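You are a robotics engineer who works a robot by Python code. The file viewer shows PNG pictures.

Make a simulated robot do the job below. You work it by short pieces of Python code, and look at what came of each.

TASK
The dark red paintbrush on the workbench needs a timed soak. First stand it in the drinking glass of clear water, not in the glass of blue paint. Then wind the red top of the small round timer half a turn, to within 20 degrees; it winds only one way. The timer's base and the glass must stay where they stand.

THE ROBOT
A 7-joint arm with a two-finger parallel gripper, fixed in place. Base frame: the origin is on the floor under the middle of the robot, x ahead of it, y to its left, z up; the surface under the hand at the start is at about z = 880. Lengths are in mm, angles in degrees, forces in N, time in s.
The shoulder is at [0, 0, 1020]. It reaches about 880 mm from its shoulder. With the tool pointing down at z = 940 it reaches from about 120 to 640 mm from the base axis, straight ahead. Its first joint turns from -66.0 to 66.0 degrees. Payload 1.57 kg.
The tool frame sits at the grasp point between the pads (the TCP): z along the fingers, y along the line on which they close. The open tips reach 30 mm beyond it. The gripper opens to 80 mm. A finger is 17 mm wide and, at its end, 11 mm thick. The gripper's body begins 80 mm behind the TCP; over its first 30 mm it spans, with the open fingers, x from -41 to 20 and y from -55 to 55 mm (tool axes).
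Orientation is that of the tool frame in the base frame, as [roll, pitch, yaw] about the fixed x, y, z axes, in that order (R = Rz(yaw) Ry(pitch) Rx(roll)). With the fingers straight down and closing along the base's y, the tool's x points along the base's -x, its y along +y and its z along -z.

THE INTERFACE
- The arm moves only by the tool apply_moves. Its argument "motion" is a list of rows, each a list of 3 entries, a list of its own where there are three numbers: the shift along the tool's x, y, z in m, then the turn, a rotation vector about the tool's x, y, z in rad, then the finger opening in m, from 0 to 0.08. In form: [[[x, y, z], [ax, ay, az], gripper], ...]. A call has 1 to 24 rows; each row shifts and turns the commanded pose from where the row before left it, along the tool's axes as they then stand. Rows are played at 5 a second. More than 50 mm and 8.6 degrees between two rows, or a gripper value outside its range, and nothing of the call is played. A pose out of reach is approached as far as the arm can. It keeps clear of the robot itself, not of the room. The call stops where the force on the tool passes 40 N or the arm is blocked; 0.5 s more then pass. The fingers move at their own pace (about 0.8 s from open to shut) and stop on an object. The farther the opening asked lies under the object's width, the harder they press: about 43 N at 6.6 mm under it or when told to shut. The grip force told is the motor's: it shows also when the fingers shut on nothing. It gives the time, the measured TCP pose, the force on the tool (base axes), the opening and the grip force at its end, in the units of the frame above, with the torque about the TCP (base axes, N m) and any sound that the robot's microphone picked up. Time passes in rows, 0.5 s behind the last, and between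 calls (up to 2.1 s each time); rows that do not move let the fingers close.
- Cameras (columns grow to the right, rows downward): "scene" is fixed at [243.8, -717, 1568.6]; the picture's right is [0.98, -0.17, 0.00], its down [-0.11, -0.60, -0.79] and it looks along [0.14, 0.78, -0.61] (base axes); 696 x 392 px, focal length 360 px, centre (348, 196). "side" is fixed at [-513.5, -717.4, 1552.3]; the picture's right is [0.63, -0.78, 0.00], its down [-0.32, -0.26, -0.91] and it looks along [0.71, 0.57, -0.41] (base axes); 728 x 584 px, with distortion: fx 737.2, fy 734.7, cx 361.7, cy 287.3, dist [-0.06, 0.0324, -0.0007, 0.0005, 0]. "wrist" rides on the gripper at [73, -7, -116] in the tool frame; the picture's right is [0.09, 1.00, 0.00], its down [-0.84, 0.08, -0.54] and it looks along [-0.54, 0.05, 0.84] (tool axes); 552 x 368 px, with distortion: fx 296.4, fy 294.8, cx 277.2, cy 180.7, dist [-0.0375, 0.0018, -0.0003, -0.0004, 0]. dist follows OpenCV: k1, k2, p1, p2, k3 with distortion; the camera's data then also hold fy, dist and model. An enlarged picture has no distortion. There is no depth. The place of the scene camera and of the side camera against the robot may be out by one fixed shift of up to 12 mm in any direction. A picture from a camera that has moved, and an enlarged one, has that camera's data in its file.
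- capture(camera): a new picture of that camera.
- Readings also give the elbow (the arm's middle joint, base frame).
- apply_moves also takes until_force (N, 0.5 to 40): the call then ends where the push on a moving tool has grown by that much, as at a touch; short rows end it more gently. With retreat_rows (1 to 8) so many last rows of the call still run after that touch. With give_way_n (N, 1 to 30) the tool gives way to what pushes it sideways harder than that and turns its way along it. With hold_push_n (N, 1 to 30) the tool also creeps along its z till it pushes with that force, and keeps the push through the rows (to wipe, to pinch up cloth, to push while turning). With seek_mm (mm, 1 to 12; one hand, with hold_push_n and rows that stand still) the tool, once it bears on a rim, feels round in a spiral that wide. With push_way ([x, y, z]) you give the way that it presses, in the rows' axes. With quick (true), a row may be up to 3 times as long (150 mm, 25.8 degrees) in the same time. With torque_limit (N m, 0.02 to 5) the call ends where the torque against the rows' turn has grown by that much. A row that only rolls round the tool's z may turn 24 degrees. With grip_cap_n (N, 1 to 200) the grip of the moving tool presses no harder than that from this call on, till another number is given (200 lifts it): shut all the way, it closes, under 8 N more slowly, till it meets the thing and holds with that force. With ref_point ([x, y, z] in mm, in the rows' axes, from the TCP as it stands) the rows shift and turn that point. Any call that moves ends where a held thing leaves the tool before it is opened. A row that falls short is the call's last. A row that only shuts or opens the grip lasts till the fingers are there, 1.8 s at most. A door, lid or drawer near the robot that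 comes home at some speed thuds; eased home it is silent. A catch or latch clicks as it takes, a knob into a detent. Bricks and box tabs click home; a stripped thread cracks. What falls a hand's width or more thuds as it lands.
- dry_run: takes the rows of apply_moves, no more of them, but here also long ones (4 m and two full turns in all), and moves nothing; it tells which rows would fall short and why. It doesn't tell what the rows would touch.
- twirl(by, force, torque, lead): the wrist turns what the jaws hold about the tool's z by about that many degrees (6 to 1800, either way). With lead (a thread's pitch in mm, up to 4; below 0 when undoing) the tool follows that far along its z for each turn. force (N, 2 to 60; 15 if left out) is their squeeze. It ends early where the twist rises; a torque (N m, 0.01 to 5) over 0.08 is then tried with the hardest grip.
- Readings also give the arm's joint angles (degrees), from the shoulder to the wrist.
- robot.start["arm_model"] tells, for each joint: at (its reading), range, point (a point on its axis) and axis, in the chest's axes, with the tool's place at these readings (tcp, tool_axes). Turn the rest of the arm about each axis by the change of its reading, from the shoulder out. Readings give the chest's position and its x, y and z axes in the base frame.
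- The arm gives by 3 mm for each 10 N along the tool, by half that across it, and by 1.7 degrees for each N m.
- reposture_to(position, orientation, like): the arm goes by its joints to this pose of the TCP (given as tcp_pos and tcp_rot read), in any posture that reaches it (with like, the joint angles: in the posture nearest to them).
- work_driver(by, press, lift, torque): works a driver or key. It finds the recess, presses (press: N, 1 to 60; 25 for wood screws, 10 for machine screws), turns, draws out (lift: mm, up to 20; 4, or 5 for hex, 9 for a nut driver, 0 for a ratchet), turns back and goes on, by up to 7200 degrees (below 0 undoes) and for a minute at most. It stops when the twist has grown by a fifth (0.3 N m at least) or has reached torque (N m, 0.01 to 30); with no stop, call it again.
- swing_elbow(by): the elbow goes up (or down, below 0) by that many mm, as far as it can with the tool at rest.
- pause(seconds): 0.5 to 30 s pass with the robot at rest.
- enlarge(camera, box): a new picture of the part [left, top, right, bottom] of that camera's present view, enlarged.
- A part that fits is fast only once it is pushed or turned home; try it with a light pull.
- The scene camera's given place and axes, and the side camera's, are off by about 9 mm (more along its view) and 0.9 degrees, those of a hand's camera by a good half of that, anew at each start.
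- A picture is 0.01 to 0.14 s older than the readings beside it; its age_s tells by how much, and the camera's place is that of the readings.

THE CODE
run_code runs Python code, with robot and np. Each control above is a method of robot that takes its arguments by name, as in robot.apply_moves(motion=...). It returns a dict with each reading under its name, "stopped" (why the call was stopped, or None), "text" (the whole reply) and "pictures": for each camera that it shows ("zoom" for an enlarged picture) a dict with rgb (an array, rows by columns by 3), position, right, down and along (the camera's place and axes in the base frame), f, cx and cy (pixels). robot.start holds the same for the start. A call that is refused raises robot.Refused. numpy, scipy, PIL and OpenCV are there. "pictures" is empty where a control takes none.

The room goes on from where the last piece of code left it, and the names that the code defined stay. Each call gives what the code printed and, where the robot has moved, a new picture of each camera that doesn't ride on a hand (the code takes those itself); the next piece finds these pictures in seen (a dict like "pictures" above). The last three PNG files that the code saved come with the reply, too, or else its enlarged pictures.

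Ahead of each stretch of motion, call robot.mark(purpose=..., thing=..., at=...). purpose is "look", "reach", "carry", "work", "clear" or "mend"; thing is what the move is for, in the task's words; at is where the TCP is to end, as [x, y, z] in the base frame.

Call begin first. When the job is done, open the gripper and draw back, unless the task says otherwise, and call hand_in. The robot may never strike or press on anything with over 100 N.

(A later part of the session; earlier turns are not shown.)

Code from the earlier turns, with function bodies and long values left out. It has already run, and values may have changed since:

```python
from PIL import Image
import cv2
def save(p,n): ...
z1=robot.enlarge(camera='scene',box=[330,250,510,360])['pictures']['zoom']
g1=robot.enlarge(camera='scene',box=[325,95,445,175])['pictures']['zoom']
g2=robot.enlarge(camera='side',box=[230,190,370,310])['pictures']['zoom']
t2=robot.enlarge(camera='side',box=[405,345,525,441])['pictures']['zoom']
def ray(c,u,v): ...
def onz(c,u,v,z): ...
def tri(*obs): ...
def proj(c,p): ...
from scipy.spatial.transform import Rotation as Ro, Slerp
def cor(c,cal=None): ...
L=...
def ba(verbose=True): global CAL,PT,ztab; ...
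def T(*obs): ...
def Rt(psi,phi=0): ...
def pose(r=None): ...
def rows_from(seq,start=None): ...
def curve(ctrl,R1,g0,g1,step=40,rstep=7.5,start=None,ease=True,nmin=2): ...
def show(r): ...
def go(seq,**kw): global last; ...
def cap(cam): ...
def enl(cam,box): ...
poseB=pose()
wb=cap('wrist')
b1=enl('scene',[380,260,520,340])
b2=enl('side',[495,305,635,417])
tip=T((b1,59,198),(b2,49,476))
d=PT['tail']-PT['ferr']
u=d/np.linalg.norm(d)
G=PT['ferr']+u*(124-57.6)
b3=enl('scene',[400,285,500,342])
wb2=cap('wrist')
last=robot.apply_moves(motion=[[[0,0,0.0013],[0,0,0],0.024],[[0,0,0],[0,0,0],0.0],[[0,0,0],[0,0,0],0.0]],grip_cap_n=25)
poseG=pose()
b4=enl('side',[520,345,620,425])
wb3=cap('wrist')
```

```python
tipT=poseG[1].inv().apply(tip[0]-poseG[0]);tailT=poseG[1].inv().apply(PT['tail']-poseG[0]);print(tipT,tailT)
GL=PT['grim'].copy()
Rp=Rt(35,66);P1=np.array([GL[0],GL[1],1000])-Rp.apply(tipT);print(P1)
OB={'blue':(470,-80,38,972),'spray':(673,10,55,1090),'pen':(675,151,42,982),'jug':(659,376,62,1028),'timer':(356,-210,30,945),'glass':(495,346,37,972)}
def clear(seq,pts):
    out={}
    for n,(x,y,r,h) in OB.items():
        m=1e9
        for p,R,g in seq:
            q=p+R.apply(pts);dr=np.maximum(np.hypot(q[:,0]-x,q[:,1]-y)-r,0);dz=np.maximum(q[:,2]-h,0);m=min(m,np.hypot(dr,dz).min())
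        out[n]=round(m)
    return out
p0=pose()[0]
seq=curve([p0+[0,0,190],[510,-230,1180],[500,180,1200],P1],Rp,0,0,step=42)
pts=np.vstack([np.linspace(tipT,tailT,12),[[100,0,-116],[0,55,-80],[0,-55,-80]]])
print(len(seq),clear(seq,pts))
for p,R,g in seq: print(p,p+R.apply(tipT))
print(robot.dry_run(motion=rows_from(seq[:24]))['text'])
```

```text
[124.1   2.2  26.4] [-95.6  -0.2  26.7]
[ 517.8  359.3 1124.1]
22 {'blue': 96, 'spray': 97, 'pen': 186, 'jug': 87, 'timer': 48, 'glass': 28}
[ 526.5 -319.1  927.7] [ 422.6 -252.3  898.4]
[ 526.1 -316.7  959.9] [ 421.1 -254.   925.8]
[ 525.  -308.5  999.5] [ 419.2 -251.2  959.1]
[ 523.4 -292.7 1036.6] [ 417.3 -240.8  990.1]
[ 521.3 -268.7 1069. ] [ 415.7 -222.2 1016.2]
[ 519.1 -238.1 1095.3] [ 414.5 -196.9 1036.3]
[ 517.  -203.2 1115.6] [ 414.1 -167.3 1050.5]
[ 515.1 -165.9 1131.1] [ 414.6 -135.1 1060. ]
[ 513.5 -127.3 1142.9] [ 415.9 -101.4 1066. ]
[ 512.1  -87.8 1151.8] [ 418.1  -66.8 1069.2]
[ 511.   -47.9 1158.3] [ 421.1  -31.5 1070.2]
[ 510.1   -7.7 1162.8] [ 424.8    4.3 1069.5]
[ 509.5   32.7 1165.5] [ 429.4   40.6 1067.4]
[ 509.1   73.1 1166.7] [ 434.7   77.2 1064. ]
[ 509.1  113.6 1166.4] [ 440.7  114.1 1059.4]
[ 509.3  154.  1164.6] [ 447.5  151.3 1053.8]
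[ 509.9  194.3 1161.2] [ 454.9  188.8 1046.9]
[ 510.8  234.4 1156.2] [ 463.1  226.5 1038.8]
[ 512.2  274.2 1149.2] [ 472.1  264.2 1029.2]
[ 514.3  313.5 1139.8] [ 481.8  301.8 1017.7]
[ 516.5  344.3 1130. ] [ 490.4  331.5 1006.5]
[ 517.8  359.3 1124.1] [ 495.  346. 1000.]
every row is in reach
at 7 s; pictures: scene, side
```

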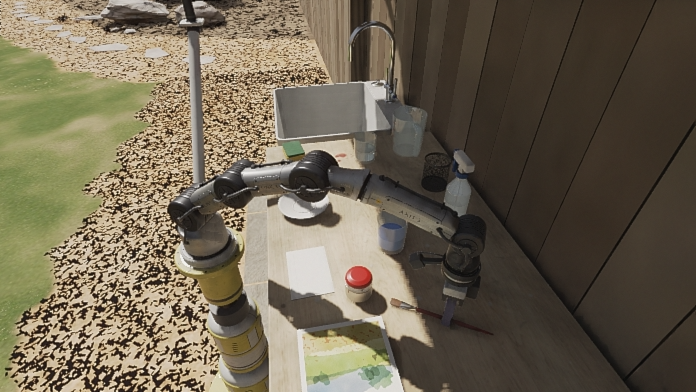

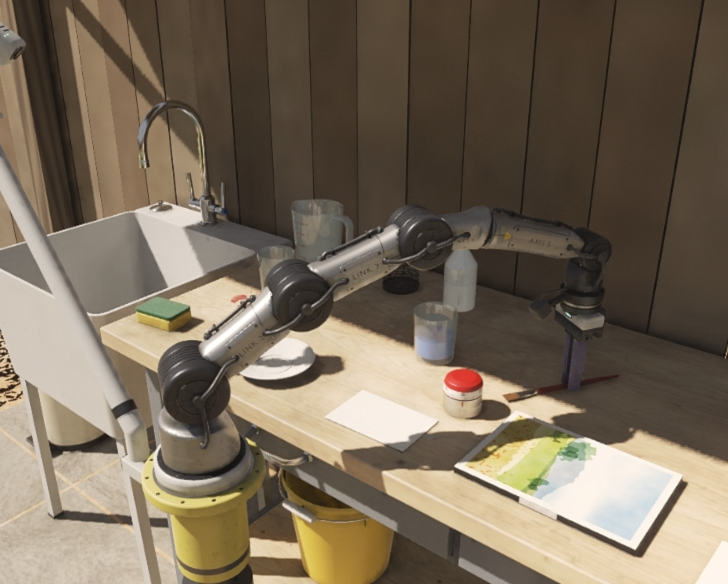

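```python
az=lambda p: np.degrees(np.arctan2(p[1],p[0]))
seq0=curve([p0+[0,0,190],[510,-230,1180],[500,200,1210],P1],Rp,0,1,step=42)
seq=[(p,Rt(az(p)+(1-a)*(-32.8-az(p0)),66*(0.5*a+0.5*(3*a*a-2*a**3))),0) for p,R,a in seq0]
print(len(seq),clear(seq,pts))
t=robot.dry_run(motion=rows_from(seq))['text'];print(t)
if t.startswith('every'):
    robot.mark(purpose='carry',thing='dark red paintbrush into the glass of clear water',at=[507,354,1015])
    go(seq)
    poseC=pose()
    c1=enl('scene',[285,70,455,166]);c2=enl('side',[190,145,380,297]);wc=cap('wrist')
    save(wc,'a.png');save(c1,'b.png');save(c2,'c.png')
    for q in (tipT,tailT):
        p=poseC[0]+poseC[1].apply(q);print(p,proj(cor(c1),p),proj(cor(c2),p))
```

```text
22 {'blue': 97, 'spray': 100, 'pen': 181, 'jug': 87, 'timer': 48, 'glass': 28}
every row is in reach
time_s: 11.7
tcp_pos: [513.6, 360.2, 1121.8]
tcp_rot: [179.6, 66.1, -145.3]
wrist_force: [0.1, -0.5, -0.4]
moment: [0.03, 0.01, 0.0]
gripper_width: 8.8
grasp_force: 27.7
joint angles: [-35.0, 13.3, 18.2, 90.7, -0.6, -8.3, 0.7]
elbow: [134.0, 92.8, 1340.0]
joints allow a turn about the tool's z of: [170.0, -170.0]
chest position: [-0.2, 0.2, 1020.4]
chest axes: [[1.0, 0.0, 0.0], [0.0, 1.0, 0.0], [0.0, 0.0, 1.0]]
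[490.7 347.3 997.6] [323.7 242.5] [320.2 367.9]
[ 565.6  396.1 1198.3] [409.5 -29.6] [335.8 -28.1]
at 12 s; pictures: scene, side, a.png, b.png, c.png
```

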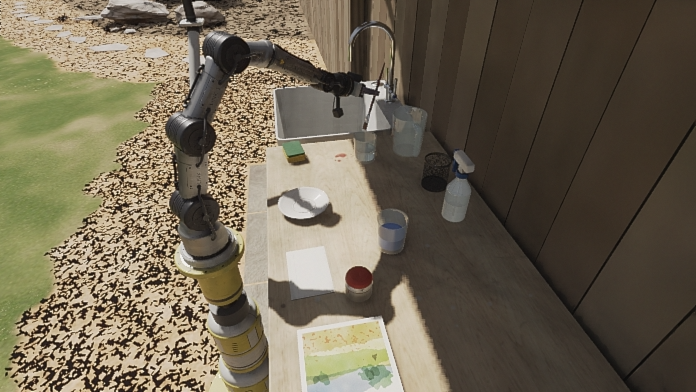

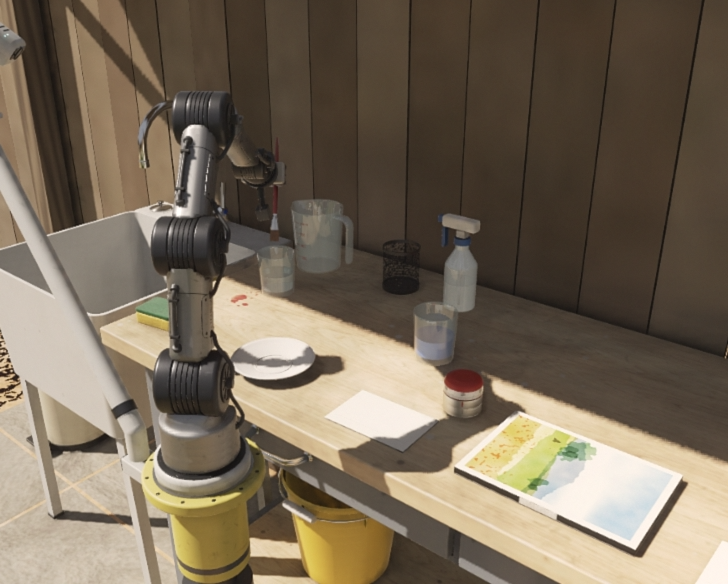

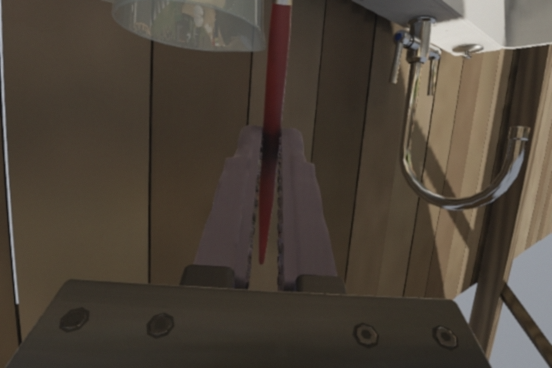

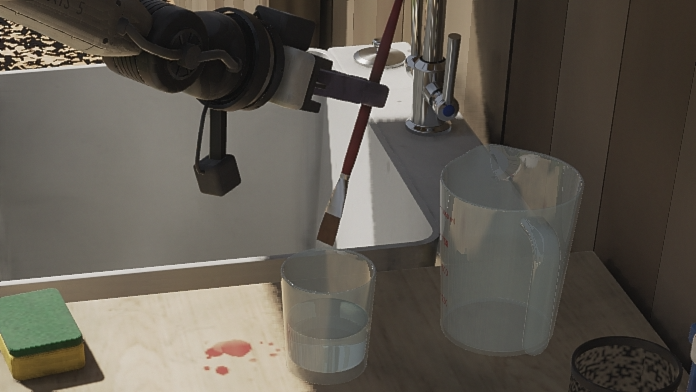

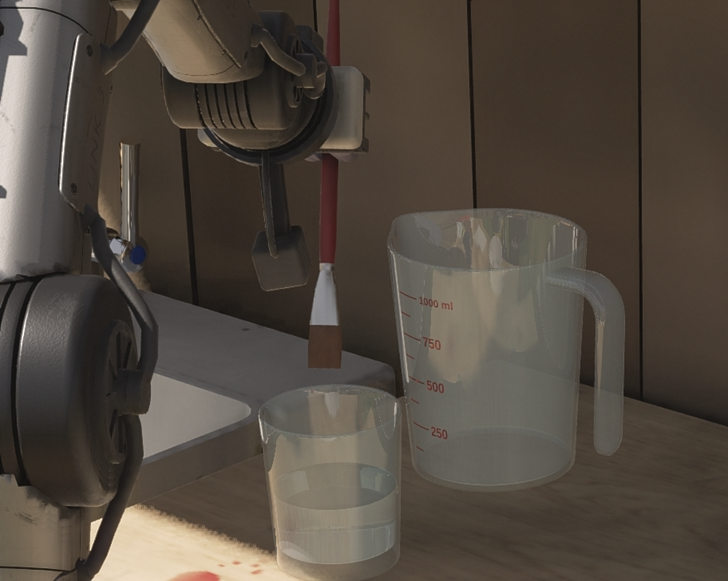

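```python
tp=T((c1,325.5,241),(c2,324.5,367));gr=T((c1,328,274),(c2,331,411));fe=T((c1,346,174),(c2,326,264));print(tp,gr,fe)
dist=(gr[0]-cor(c2)['position'])@cor(c2)['along']
print('rim dia',144/c2['f']*dist,'base dia',(336-181)/g2['f']*(dist+35))
im=g2['rgb'].copy();im1=g1['rgb'].copy()
def circ(im,c,ctr,r,col=(0,255,0)):
    a=np.linspace(0,2*np.pi,60);P=np.array(ctr)+np.c_[r*np.cos(a),r*np.sin(a),0*a]
    for q in proj(cor(c),P): cv2.circle(im,tuple(np.round(q*8).astype(int).tolist()),6,col,-1,cv2.LINE_AA,3)
for I,c in((im,g2),(im1,g1)):
    circ(I,c,[495,346,971],37);circ(I,c,[495,346,881],32.5);circ(I,c,[495,346,892],30,(255,0,0))
Image.fromarray(im).save('a.png');Image.fromarray(im1).save('b.png')
```

```text
(array([492. , 345.6, 998.9]), [0.6, 0.6]) (array([494.1, 343.7, 970.9]), [1.0, 1.0]) (array([ 511.1,  359.7, 1050.6]), [0.2, 0.2])
rim dia 80.52235705537186 base dia 69.77629749447934
at 12 s; pictures: a.png, b.png
```

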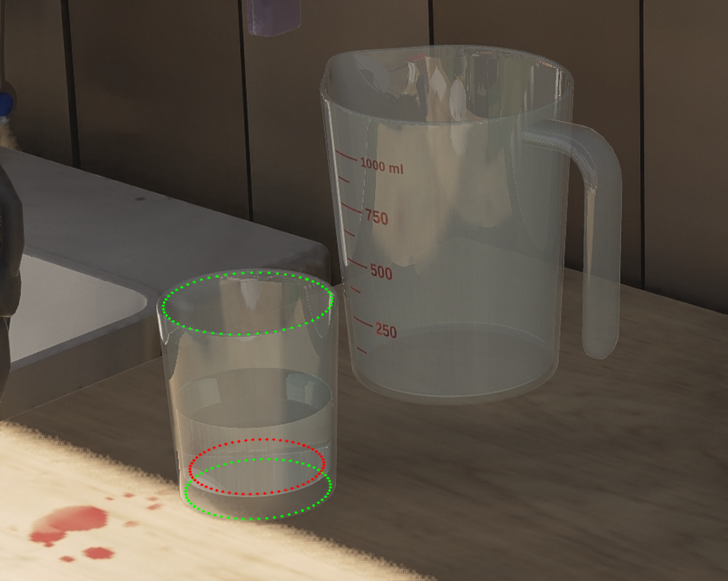

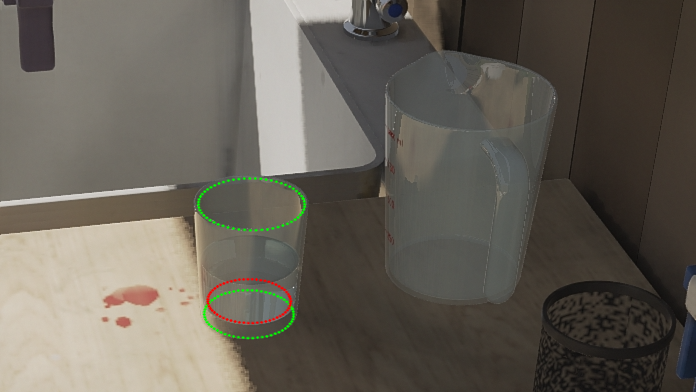

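```python
tipT=poseC[1].inv().apply(tp[0]-poseC[0]);GL=np.array([494.6,345.0,971])
e=np.array([np.cos(np.radians(35)),np.sin(np.radians(35)),0])
tend=np.array([GL[0],GL[1],894.5])-23.5*e
seq=[]
for a in (0.07,0.2,0.37,0.54,0.7,0.83,0.92,0.975,1):
    R=Rt(35,66-9*a);seq.append((tp[0]+(tend-tp[0])*a-R.apply(tipT),R,0))
print(seq[-1][0])
robot.mark(purpose='carry',thing='dark red paintbrush into the glass of clear water',at=seq[-1][0].tolist())
go(seq)
c3=enl('scene',[320,95,440,170]);c4=enl('side',[215,185,355,297]);wc=cap('wrist')
save(wc,'a.png');save(c3,'b.png');save(c4,'c.png')
```

```text
[ 512.4  357.3 1011.7]
time_s: 13.9
tcp_pos: [513.2, 354.9, 1013.1]
tcp_rot: [-179.7, 56.7, -144.7]
wrist_force: [-0.7, 0.1, 0.2]
moment: [-0.01, -0.02, -0.04]
gripper_width: 8.8
grasp_force: 27.9
joint angles: [-34.5, 19.7, 22.6, 90.7, -2.4, -9.7, 1.9]
elbow: [171.4, 118.9, 1312.2]
joints allow a turn about the tool's z of: [170.0, -170.0]
chest position: [-0.2, 0.2, 1020.4]
chest axes: [[1.0, 0.0, 0.0], [0.0, 1.0, 0.0], [0.0, 0.0, 1.0]]
at 14 s; pictures: scene, side, a.png, b.png, c.png
```

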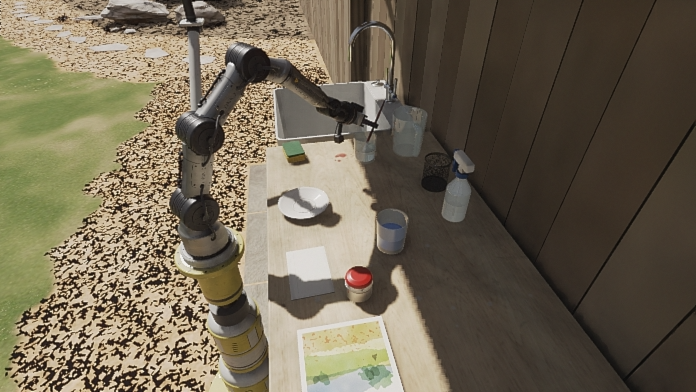

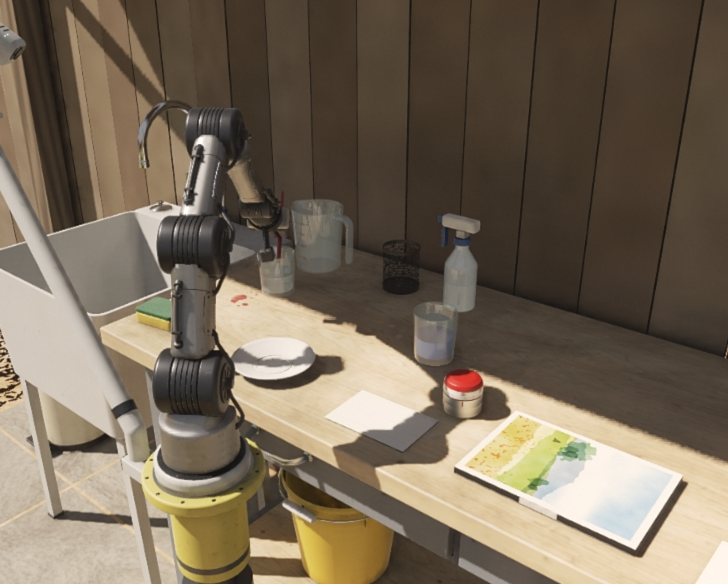

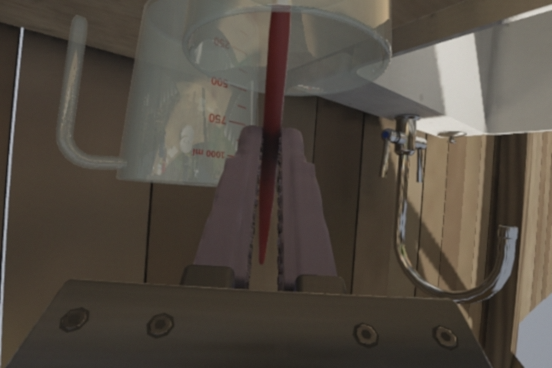

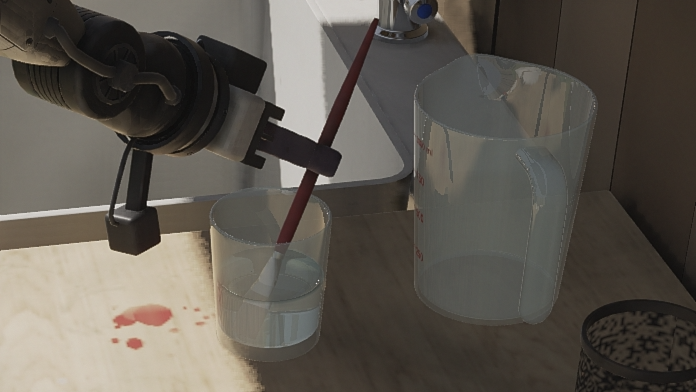

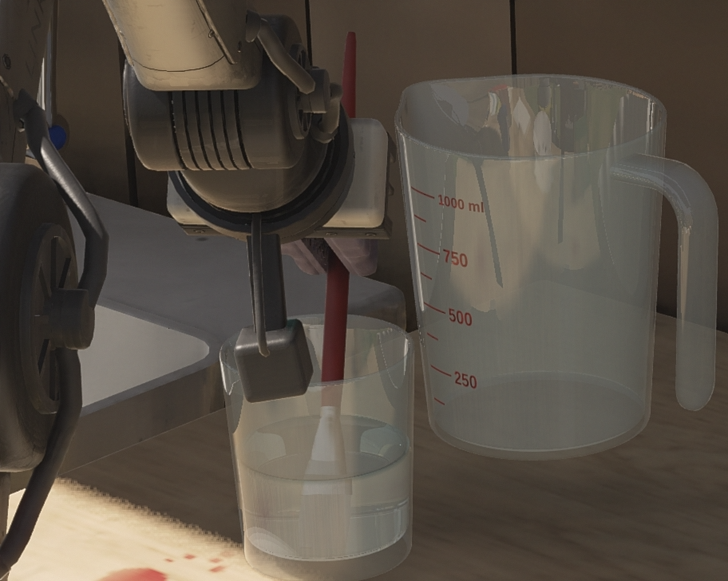

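```python
p,R=pose();print(p+R.apply(tipT))
q=p+[-0.9,2.0,-3.0]
robot.mark(purpose='carry',thing='dark red paintbrush into the glass of clear water',at=q.tolist())
go([(q,R,0)])
robot.mark(purpose='clear',thing='dark red paintbrush',at=q.tolist())
last=robot.apply_moves(motion=[[[0,0,0],[0,0,0],0.015],[[0,0,0],[0,0,0],0.036]]);print(last['text'])
c3=enl('scene',[320,95,440,170]);c4=enl('side',[215,185,355,297]);wc=cap('wrist')
save(wc,'a.png');save(c3,'b.png');save(c4,'c.png')
```

```text
[475.9 328.4 896.1]
time_s: 14.5
tcp_pos: [513.0, 358.2, 1010.4]
tcp_rot: [-179.7, 56.7, -144.7]
wrist_force: [-0.1, -0.3, 0.7]
moment: [-0.06, -0.02, 0.0]
gripper_width: 8.8
grasp_force: 27.7
joint angles: [-34.8, 20.0, 22.8, 90.5, -0.7, -10.0, 0.4]
elbow: [173.5, 120.7, 1310.7]
joints allow a turn about the tool's z of: [170.0, -170.0]
chest position: [-0.2, 0.2, 1020.4]
chest axes: [[1.0, 0.0, 0.0], [0.0, 1.0, 0.0], [0.0, 0.0, 1.0]]
time_s: 15.4
tcp_pos: [512.7, 357.8, 1010.1]
tcp_rot: [-179.7, 56.8, -144.6]
wrist_force: [0.0, 0.2, 0.5]
mean force: [0.25, -0.03, -0.16]
moment: [0.0, -0.01, 0.0]
gripper_width: 36.4
grasp_force: 0.1
joint angles: [-34.8, 20.0, 22.8, 90.6, -0.9, -10.0, 0.6]
elbow: [173.5, 120.7, 1310.7]
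joints allow a turn about the tool's z of: [170.0, -170.0]
chest position: [-0.2, 0.2, 1020.4]
chest axes: [[1.0, 0.0, 0.0], [0.0, 1.0, 0.0], [0.0, 0.0, 1.0]]
at 15 s; pictures: scene, side, a.png, b.png, c.png
```

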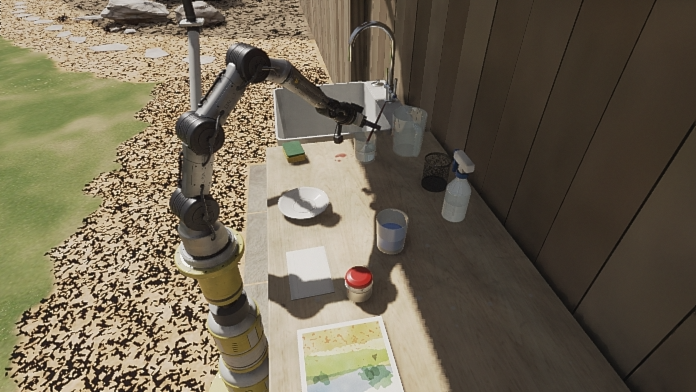

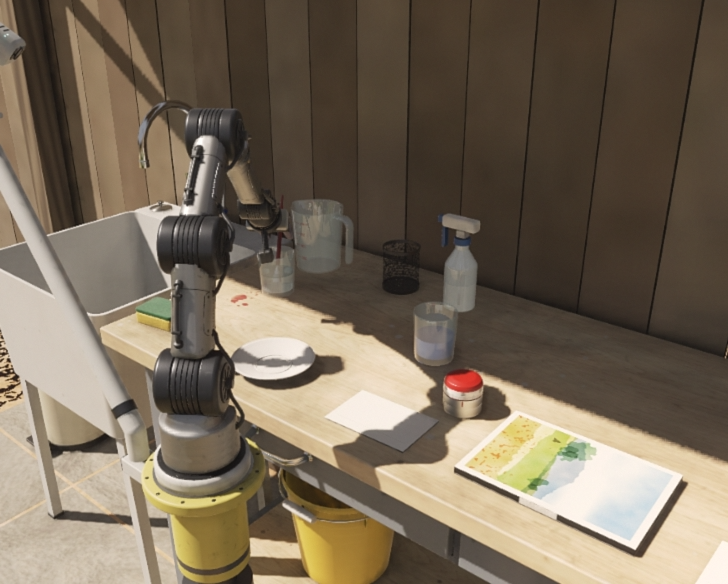

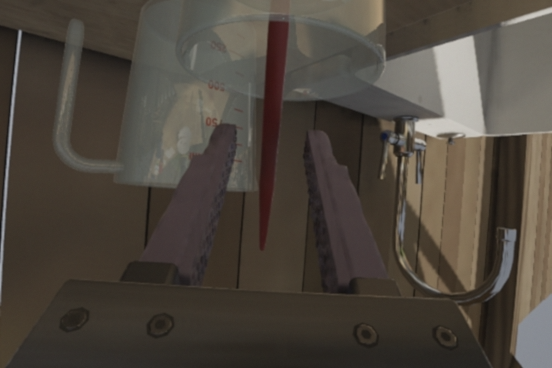

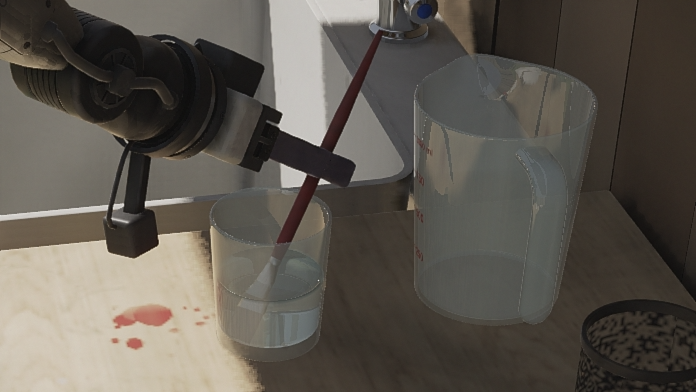

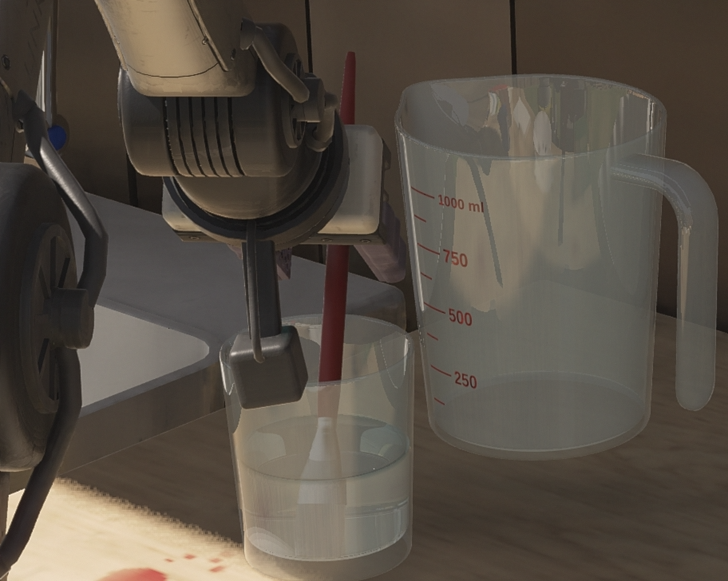

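```python
t1=enl('scene',[305,252,421,317]);t3=enl('side',[405,345,525,441])
top=T((z1,128,85),(t2,354,183));print(top,PT['mark'])
TC=np.array([356.0,-210.6])
ims=[]
for c in (t1,t2):
    I=cv2.resize(c['rgb'],None,fx=2,fy=2,interpolation=cv2.INTER_CUBIC);cc=dict(c);cc['f']=c['f']*2;cc['cx']=c['cx']*2;cc['cy']=c['cy']*2
    for z,r in((881,28),(918,29.5),(931,29.5),(944,20)): circ(I,cc,[*TC,z],r)
    m=proj(cor(cc),[*TC,915]).astype(int);ims.append(I[max(m[1]-340,0):m[1]+340,m[0]-340:m[0]+340])
Image.fromarray(ims[0]).save('a.png');Image.fromarray(ims[1]).save('b.png')
```

```text
(array([ 356. , -210.5,  943.8]), [0.0, 0.0]) [ 330.8 -226.3  909.4]
at 15 s; pictures: a.png, b.png
```

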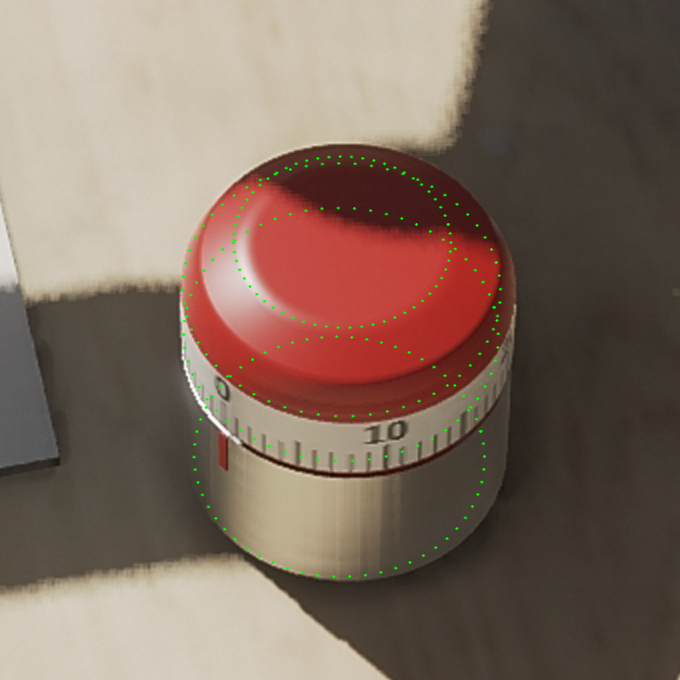

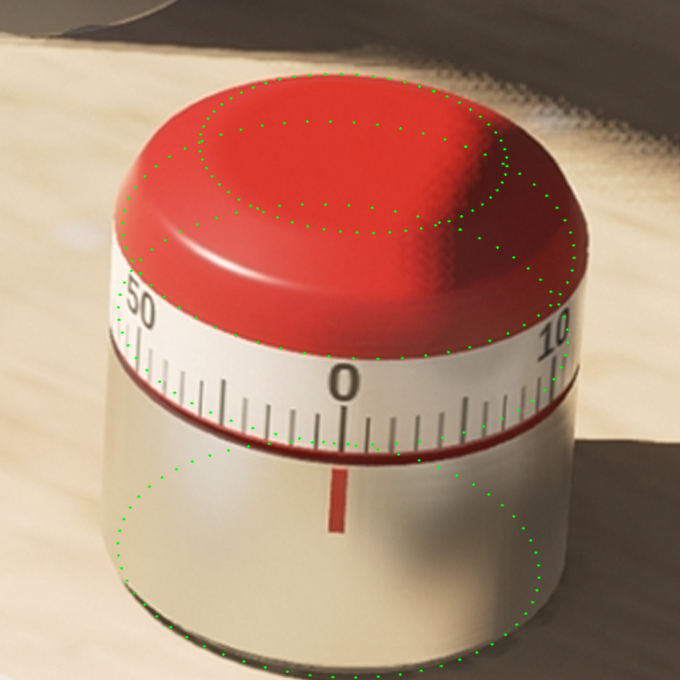

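```python
TC=np.array([357.2,-210.5])
p,R=pose();zt=R.apply([0,0,1])
s0=curve([p-150*zt,[375,120,1120],[357,-205,1130],[*TC,1005]],Rt(20),0,1,step=42)
seq=[]
ss=lambda a:(lambda b:3*b*b-2*b**3)(np.clip(a,0,1))
for q,_,a in s0:
    k=ss((a-0.15)/0.85)
    seq.append((q,Rt(az(q)*(1-k)+25*k,56.8*(1-ss(a/0.85))),36+44*ss((a-0.08)/0.6)))
hand=np.array([[0,50,30],[0,-50,30],[100,0,-116],[0,55,-80],[0,-55,-80]])
print(len(seq),clear(seq,hand))
rr=rows_from(seq);print(max(np.degrees(np.linalg.norm(r[1])) for r in rr))
t=robot.dry_run(motion=rr)['text'];print(t)
if t.startswith('every'):
    robot.mark(purpose='clear',thing='dark red paintbrush',at=seq[2][0].tolist())
    last=robot.apply_moves(motion=rr[:3])
    print(last['stopped'])
    if not last['stopped']:
        robot.mark(purpose='reach',thing='red top of the timer',at=[*TC,950])
        last=robot.apply_moves(motion=rr[3:]);print(last['text'])
    poseT=pose()
    t4=enl('scene',[285,225,435,310]);t5=enl('side',[395,315,535,427]);wt=cap('wrist')
    save(wt,'a.png');save(t4,'b.png');save(t5,'c.png')
    for y in(-45.5,45.5):
        p=poseT[0]+poseT[1].apply([0,y,30]);print(p,proj(cor(t4),p),proj(cor(t5),p))
```

```text
18 {'blue': 107, 'spray': 203, 'pen': 171, 'jug': 58, 'timer': 36, 'glass': 37}
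6.812549551240784
every row is in reach
None
time_s: 21.1
tcp_pos: [434.3, 255.5, 1070.5]
tcp_rot: [-179.8, 47.5, -150.2]
wrist_force: [-0.8, 0.2, 1.1]
moment: [0.0, -0.02, 0.0]
gripper_width: 45.4
grasp_force: 0.1
joint angles: [-30.8, 11.4, -1.9, 119.1, -12.5, 4.0, 13.2]
elbow: [81.2, 50.9, 1377.0]
out of reach, approached as far as the arm can: row 2 (row 2: joint 5 at its end (1 is at the shoulder); short by 24.0 mm and 3.0 degrees)
joints allow a turn about the tool's z of: [330.0, -10.0]
chest position: [-0.2, 0.2, 1020.4]
chest axes: [[1.0, 0.0, 0.0], [0.0, 1.0, 0.0], [0.0, 0.0, 1.0]]
[ 476.1  226.9 1050.3] [ 385.9 -426.3] [-437.2 -429.7]
[ 431.   305.9 1050.1] [ 296.1 -473.8] [-666.7 -441.8]
at 21 s; pictures: scene, side, a.png, b.png, c.png
```

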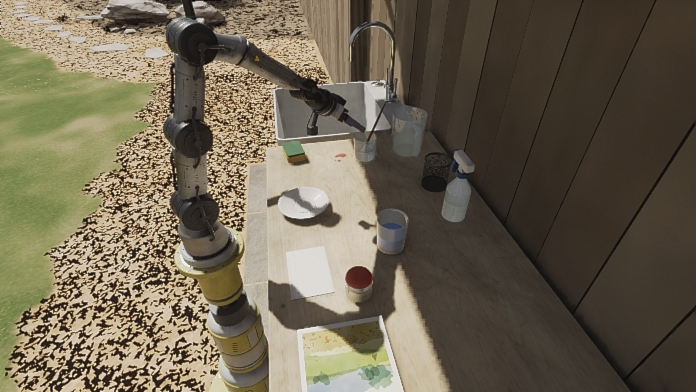

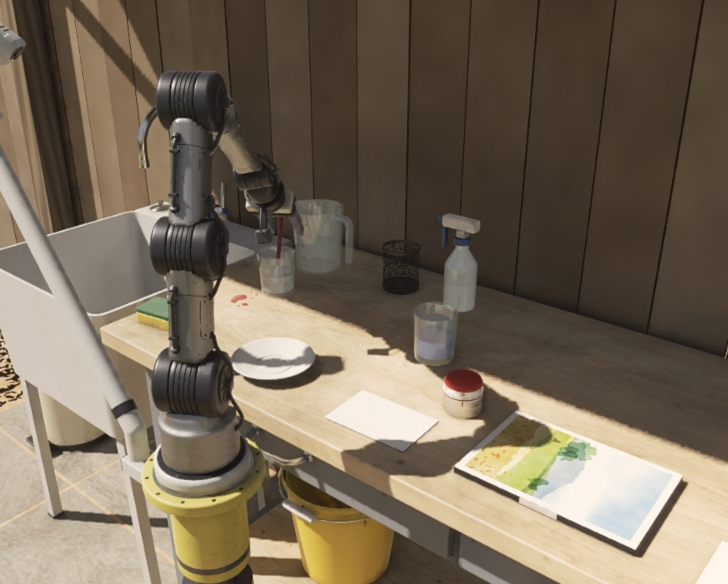

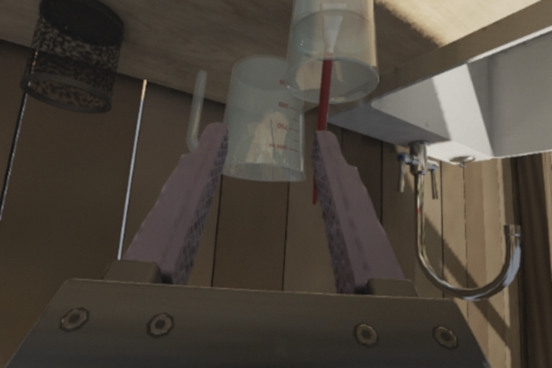

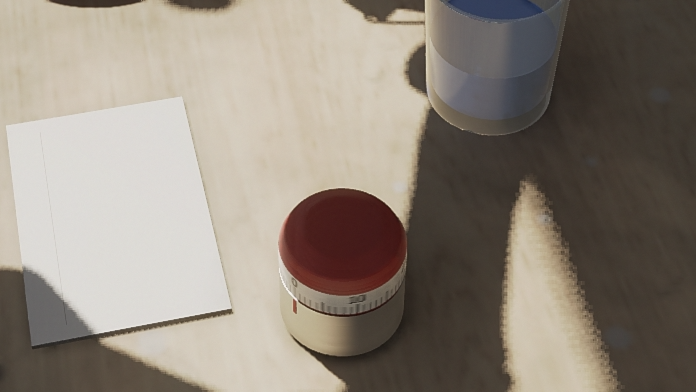

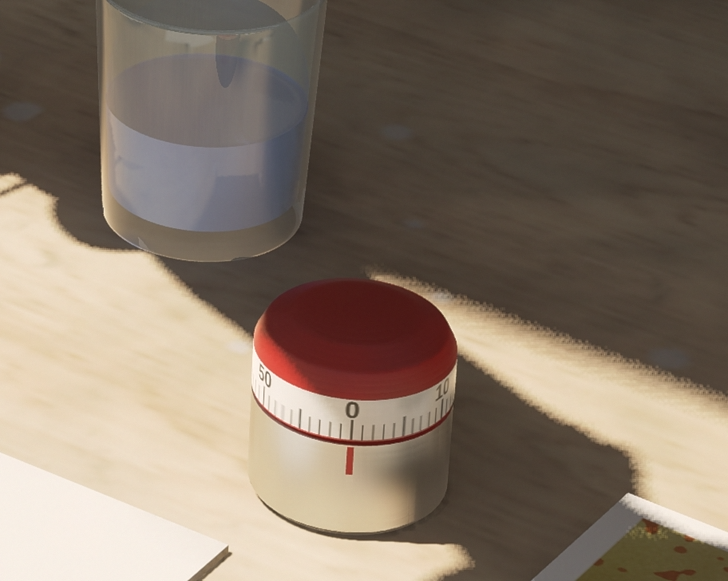

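```python
AM=robot.start['arm_model']
def fk(q):
    p=np.array(AM['tcp'],float);R=Ro.from_matrix(np.array(AM['tool_axes']).T)
    for i in range(6,-1,-1):
        r=Ro.from_rotvec(np.array(AM['axis'][i])*np.radians(q[i]-AM['at'][i]));o=np.array(AM['point'][i])
        p=o+r.apply(p-o);R=r*R
    return p+[-0.2,0.2,1020.4],R
print(fk(last['joint angles'])[0]);show(last)
def plan(fr=0.7):
    s0=curve([[380,110,1110],[357,-205,1120],[*TC,1005]],Rt(20),0,1,step=42)
    out=[]
    for q,_,a in s0:
        k=ss((a-0.15)/0.85)
        out.append((q,Rt(az(q)*(1-k)+25*k,47.5*(1-min(a/fr,1))**1.3),45+35*ss(a/0.6)))
    return out
seq=plan();rr=rows_from(seq);print(len(rr),[round(np.degrees(np.linalg.norm(r[1])),1) for r in rr],clear(seq,hand))
print(robot.dry_run(motion=rr)['text'])
print(robot.dry_run(motion=rr+[[[0,0,0.055],[0,0,0],0.08],[[0,0,0],[0,0,np.pi/2],0.08],[[0,0,0],[0,0,np.pi/2+0.2],0.08]])['text'])
```

```text
[ 433.6  255.  1070.9]
{'stopped': None, 'time_s': 21.1, 'tcp_pos': [434.3, 255.5, 1070.5], 'tcp_rot': [-179.8, 47.5, -150.2], 'wrist_force': [-0.8, 0.2, 1.1], 'moment': [0.0, -0.02, 0.0], 'gripper_width': 45.4, 'grasp_force': 0.1, 'joint angles': [-30.8, 11.4, -1.9, 119.1, -12.5, 4.0, 13.2], 'elbow': [81.2, 50.9, 1377.0], 'out of reach, approached as far as the arm can': 'row 2 (row 2: joint 5 at its end (1 is at the shoulder); short by 24.0 mm and 3.0 degrees)', "joints allow a turn about the tool's z of": [330.0, -10.0]}
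14 [np.float64(2.9), np.float64(6.2), np.float64(7.8), np.float64(7.7), np.float64(7.2), np.float64(6.3), np.float64(5.4), np.float64(4.6), np.float64(4.2), np.float64(3.5), np.float64(4.0), np.float64(3.5), np.float64(1.7), np.float64(0.2)] {'blue': 104, 'spray': 201, 'pen': 183, 'jug': 190, 'timer': 36, 'glass': 96}
every row is in reach
every row is in reach
at 21 s; pictures: scene, side
```

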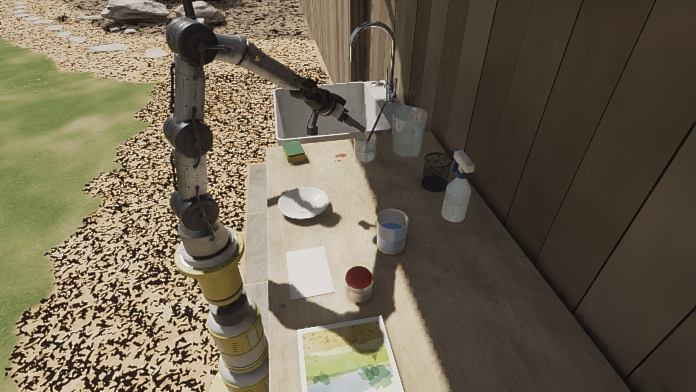

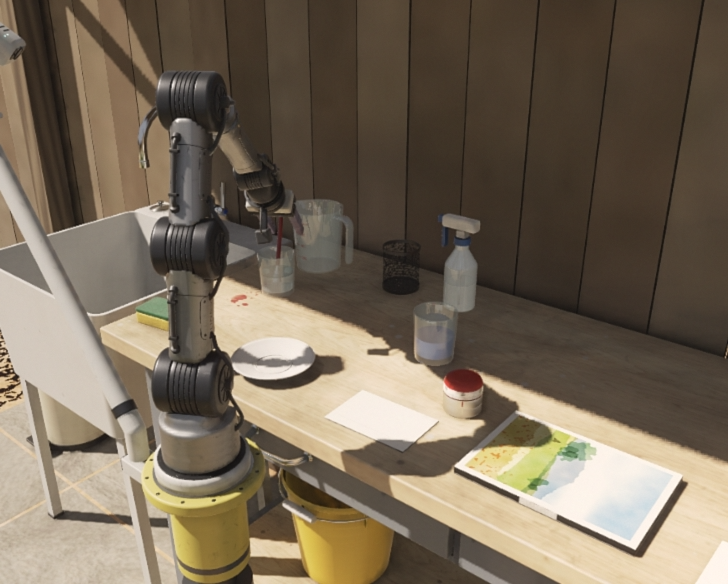

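```python
s0=curve([[380,110,1110],[357,-205,1120],[*TC,1012]],Rt(20),0,1,step=42)
seq=[]
for q,_,a in s0:
    k=ss((a-0.15)/0.85)
    seq.append((q,Rt(az(q)*(1-k)+25*k,47.5*(1-min(a/0.7,1))**1.3),45+35*ss(a/0.6)))
rr=rows_from(seq);t=robot.dry_run(motion=rr)['text'];print(t)
if t.startswith('every'):
    robot.mark(purpose='reach',thing='red top of the timer',at=[*TC,950])
    go(seq)
    poseT=pose()
    t4=enl('scene',[285,225,435,310]);t5=enl('side',[395,315,535,427]);wt=cap('wrist')
    save(wt,'a.png');save(t4,'b.png');save(t5,'c.png')
    for y in(-45.5,45.5):
        p=poseT[0]+poseT[1].apply([0,y,30]);print(p,proj(cor(t4),p),proj(cor(t5),p))
```

```text
every row is in reach
time_s: 24.4
tcp_pos: [354.7, -212.2, 1013.3]
tcp_rot: [179.9, 0.0, -155.0]
wrist_force: [0.2, 1.1, 0.3]
moment: [0.04, -0.01, -0.01]
gripper_width: 77.4
grasp_force: 0.1
joint angles: [30.9, 20.0, -1.3, 102.3, 0.0, 59.0, -55.9]
elbow: [128.8, -76.6, 1361.1]
joints allow a turn about the tool's z of: [220.0, -110.0]
chest position: [-0.2, 0.2, 1020.4]
chest axes: [[1.0, 0.0, 0.0], [0.0, 1.0, 0.0], [0.0, 0.0, 1.0]]
[ 373.9 -253.4  983.2] [399.8 236.1] [517.8 220.2]
[ 335.4 -170.9  983.4] [282.3 114.2] [214.6 183.7]
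at 24 s; pictures: scene, side, a.png, b.png, c.png
```

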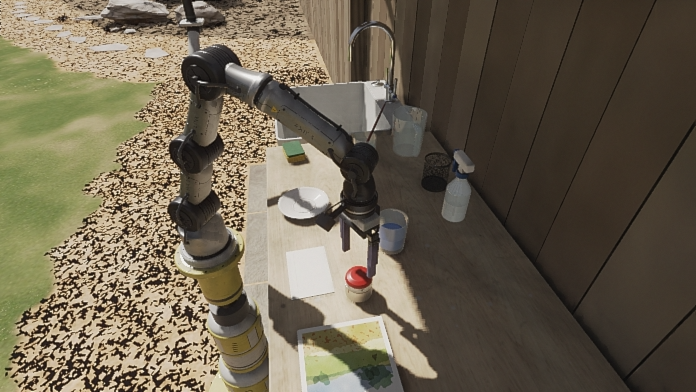

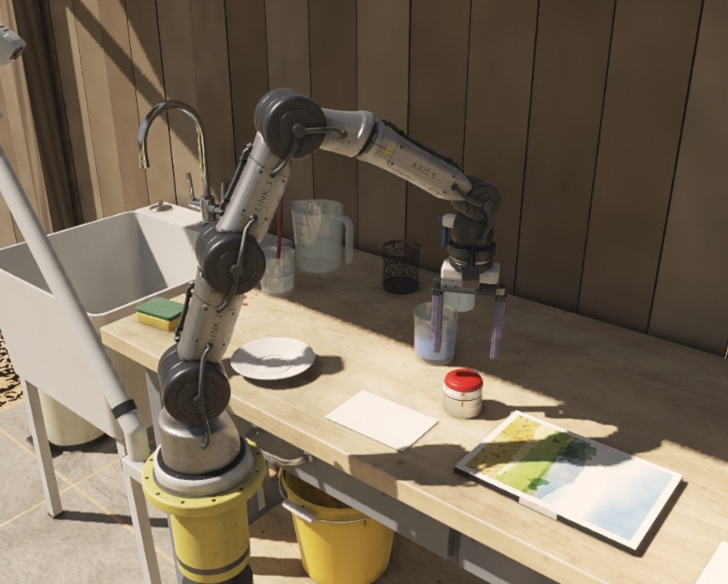

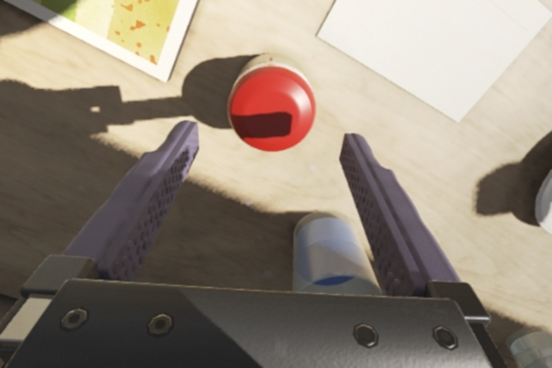

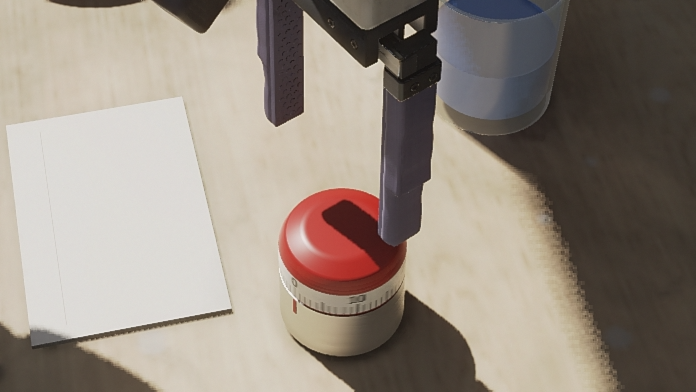

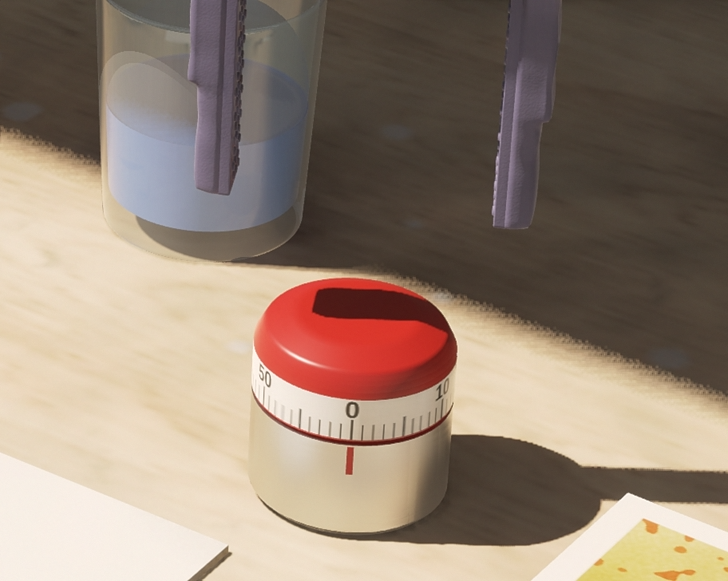

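```python
wz=enl('wrist',[182,40,362,165])
L['cardA'][0].append((wt,458,121));L['cardB'][0].append((wt,317,36));L['pic'][0].append((wt,167,81))
L['fn3']=([(t4,399,236),(t5,513,220)],None,poseT[0]+poseT[1].apply([0,-44.2,30]))
L['ff3']=([(t4,284,115),(t5,217,184)],None,poseT[0]+poseT[1].apply([0,44.2,30]))
ba()
def overlay(c,ctr,name,s=2):
    I=cv2.resize(c['rgb'],None,fx=s,fy=s,interpolation=cv2.INTER_CUBIC);cc=dict(c);cc['f']=c['f']*s;cc['cx']=c['cx']*s;cc['cy']=c['cy']*s
    for z,r in((883,30),(917,31),(931,31)): circ(I,cc,[*ctr,z],r)
    m=proj(cor(cc),[*ctr,915]).astype(int);Image.fromarray(I[max(m[1]-340,0):m[1]+340,max(m[0]-340,0):m[0]+340]).save(name)
overlay(wz,TC,'a.png');overlay(t1,TC,'b.png');overlay(t2,TC,'c.png')
```

```text
stain2 [403.8 351.5 881. ] [-0.8  0.1] [0.4 0.1] [0.3 0.3]
stain3 [391.5 357.9 881. ] [ 0.1 -0.3] [0.2 0.1] [ 0.1 -0.2]
stain4 [433.2 362.6 881.1] [0.4 0.8] [-1.2 -0.3] [-0.7  0.4]
cardA [297.  -53.6 883.2] [-0.1 -0.2] [ 0.4 -0.1] [-0.1 -1.1] [0.1 1.7]
cardB [ 301.9 -203.5  883.3] [-0.  -0.3] [ 0.2 -0.2] [ 0.2 -0.3]
cardC [ 203.2 -206.2  884.1] [1.  0.6] [-0.6  0.3]
cardD [197.4 -57.4 883.6] [ 0.2 -0. ] [-0.1  0.1]
tail [ 606.5 -371.9  885.2] [0.  0.8] [ 0.3 -0. ] [ 0.6 -1.3] [-0.   0.3] [-0.3 -0.8]
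ferr [ 470.  -284.2  886.4] [ 0.5 -0.2] [-0.   0.1] [-0.  -0.4] [0.1 0.8] [-0.3 -0.3]
pic [ 389.9 -290.4  892.8] [-0.8 -0.2] [0.1 0.4] [-0.6  1.6]
mark [ 330.3 -226.7  909.5] [0.1 0.8] [-0.2 -0.2]
bluerim [469.3 -80.6 971.9] [-1.1  0.3] [ 0.2 -0. ] [0.1 0.9]
grim [495.2 346.1 971. ] [-0.1 -0.9] [0.2 0.4]
fnear [ 332.5  153.1 1172.5] [ 0.4 -0.1] [-0.1  0. ]
ffar [ 332.6  244.4 1172.2] [ 0.1 -0.2]
fw1 [ 325.5  157.5 1172.9] [ 0.3 -0.1]
fw2 [ 325.4  239.4 1172.7] [-0.2 -0. ]
fn2 [ 513.1 -338.5  944.3] [-0.1 -2.1] [0.2 0.7]
ff2 [ 540.2 -294.9  944.7] [-0.2  0.1]
fn3 [ 373.3 -252.4  982.9] [-0.2 -1.2] [0.3 0.3]
ff3 [ 335.8 -171.7  983.3] [0.  0.3] [ 0.1 -0.2]
[[0.28, -1.0, -1.26, -0.4, 0.1, 0.66], [0.27, 6.59, 0.1, -0.07, -0.43, 0.04], [4.13, 5.22, -1.89, -0.2, -0.45, 0.29]] table 881.0 0.9 ferr sd [0.7 0.7 0.9] grim sd [2.  2.2 1.4]
at 24 s; pictures: a.png, b.png, c.png
```

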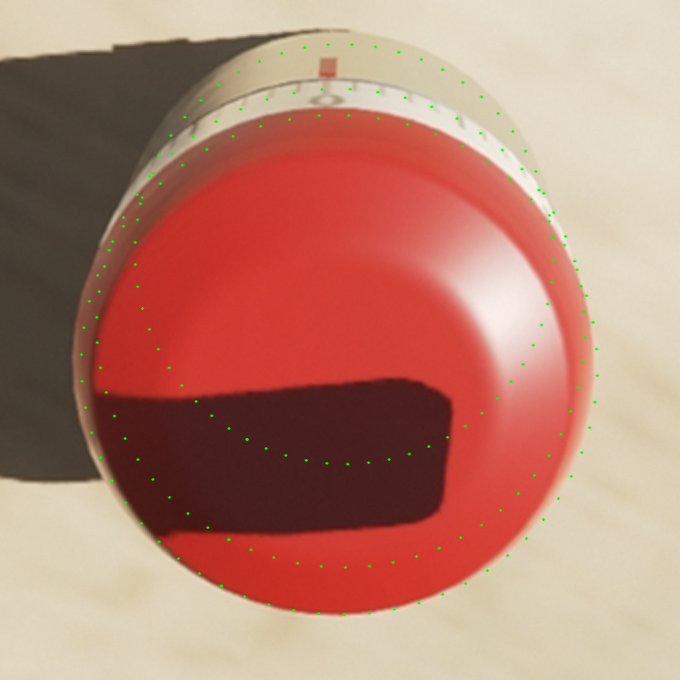

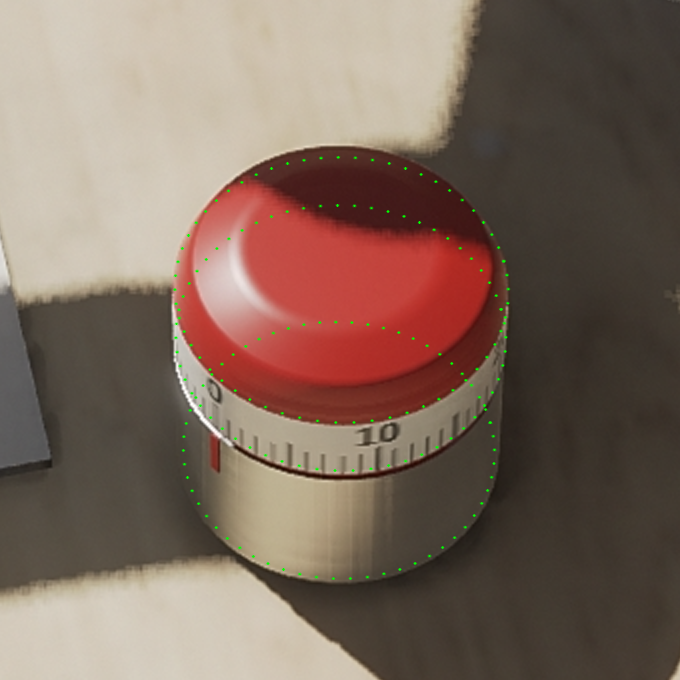

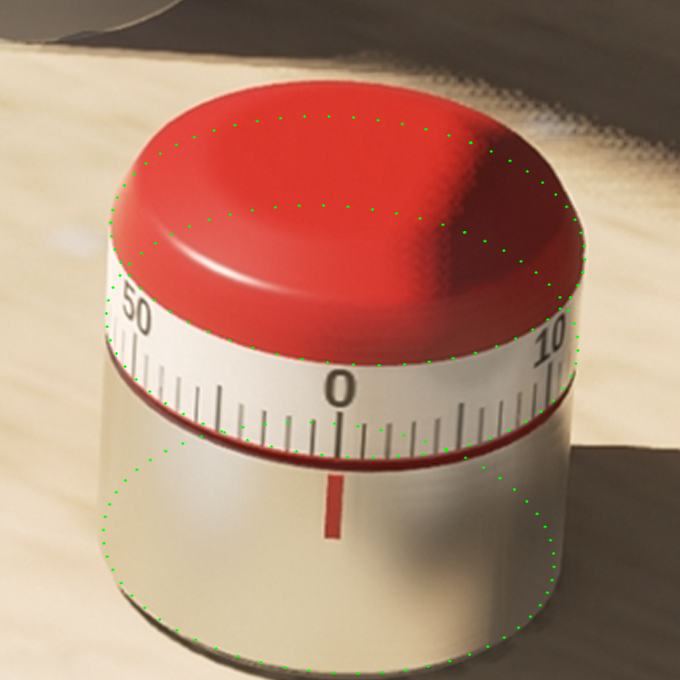

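```python
TC=np.array([357.0,-211.0])
robot.mark(purpose='reach',thing='red top of the timer',at=[*TC,950])
go(curve([[*TC,990],[*TC,950]],Rt(25),80,80,step=18))
t6=enl('scene',[305,252,421,317]);t7=enl('side',[405,345,525,441]);wz2=enl('wrist',[172,60,372,210])
overlay(wz2,TC,'a.png');save(t6,'b.png');save(t7,'c.png')
```

```text
time_s: 25.9
tcp_pos: [358.1, -210.6, 949.3]
tcp_rot: [179.9, 0.0, -155.0]
wrist_force: [-0.2, 1.2, 0.4]
moment: [-0.02, -0.01, 0.01]
gripper_width: 77.4
grasp_force: 0.0
joint angles: [30.5, 23.0, 3.4, 105.5, 0.0, 48.2, -55.5]
elbow: [156.4, -91.7, 1342.2]
joints allow a turn about the tool's z of: [220.0, -110.0]
chest position: [-0.2, 0.2, 1020.4]
chest axes: [[1.0, 0.0, 0.0], [0.0, 1.0, 0.0], [0.0, 0.0, 1.0]]
at 26 s; pictures: scene, side, a.png, b.png, c.png
```

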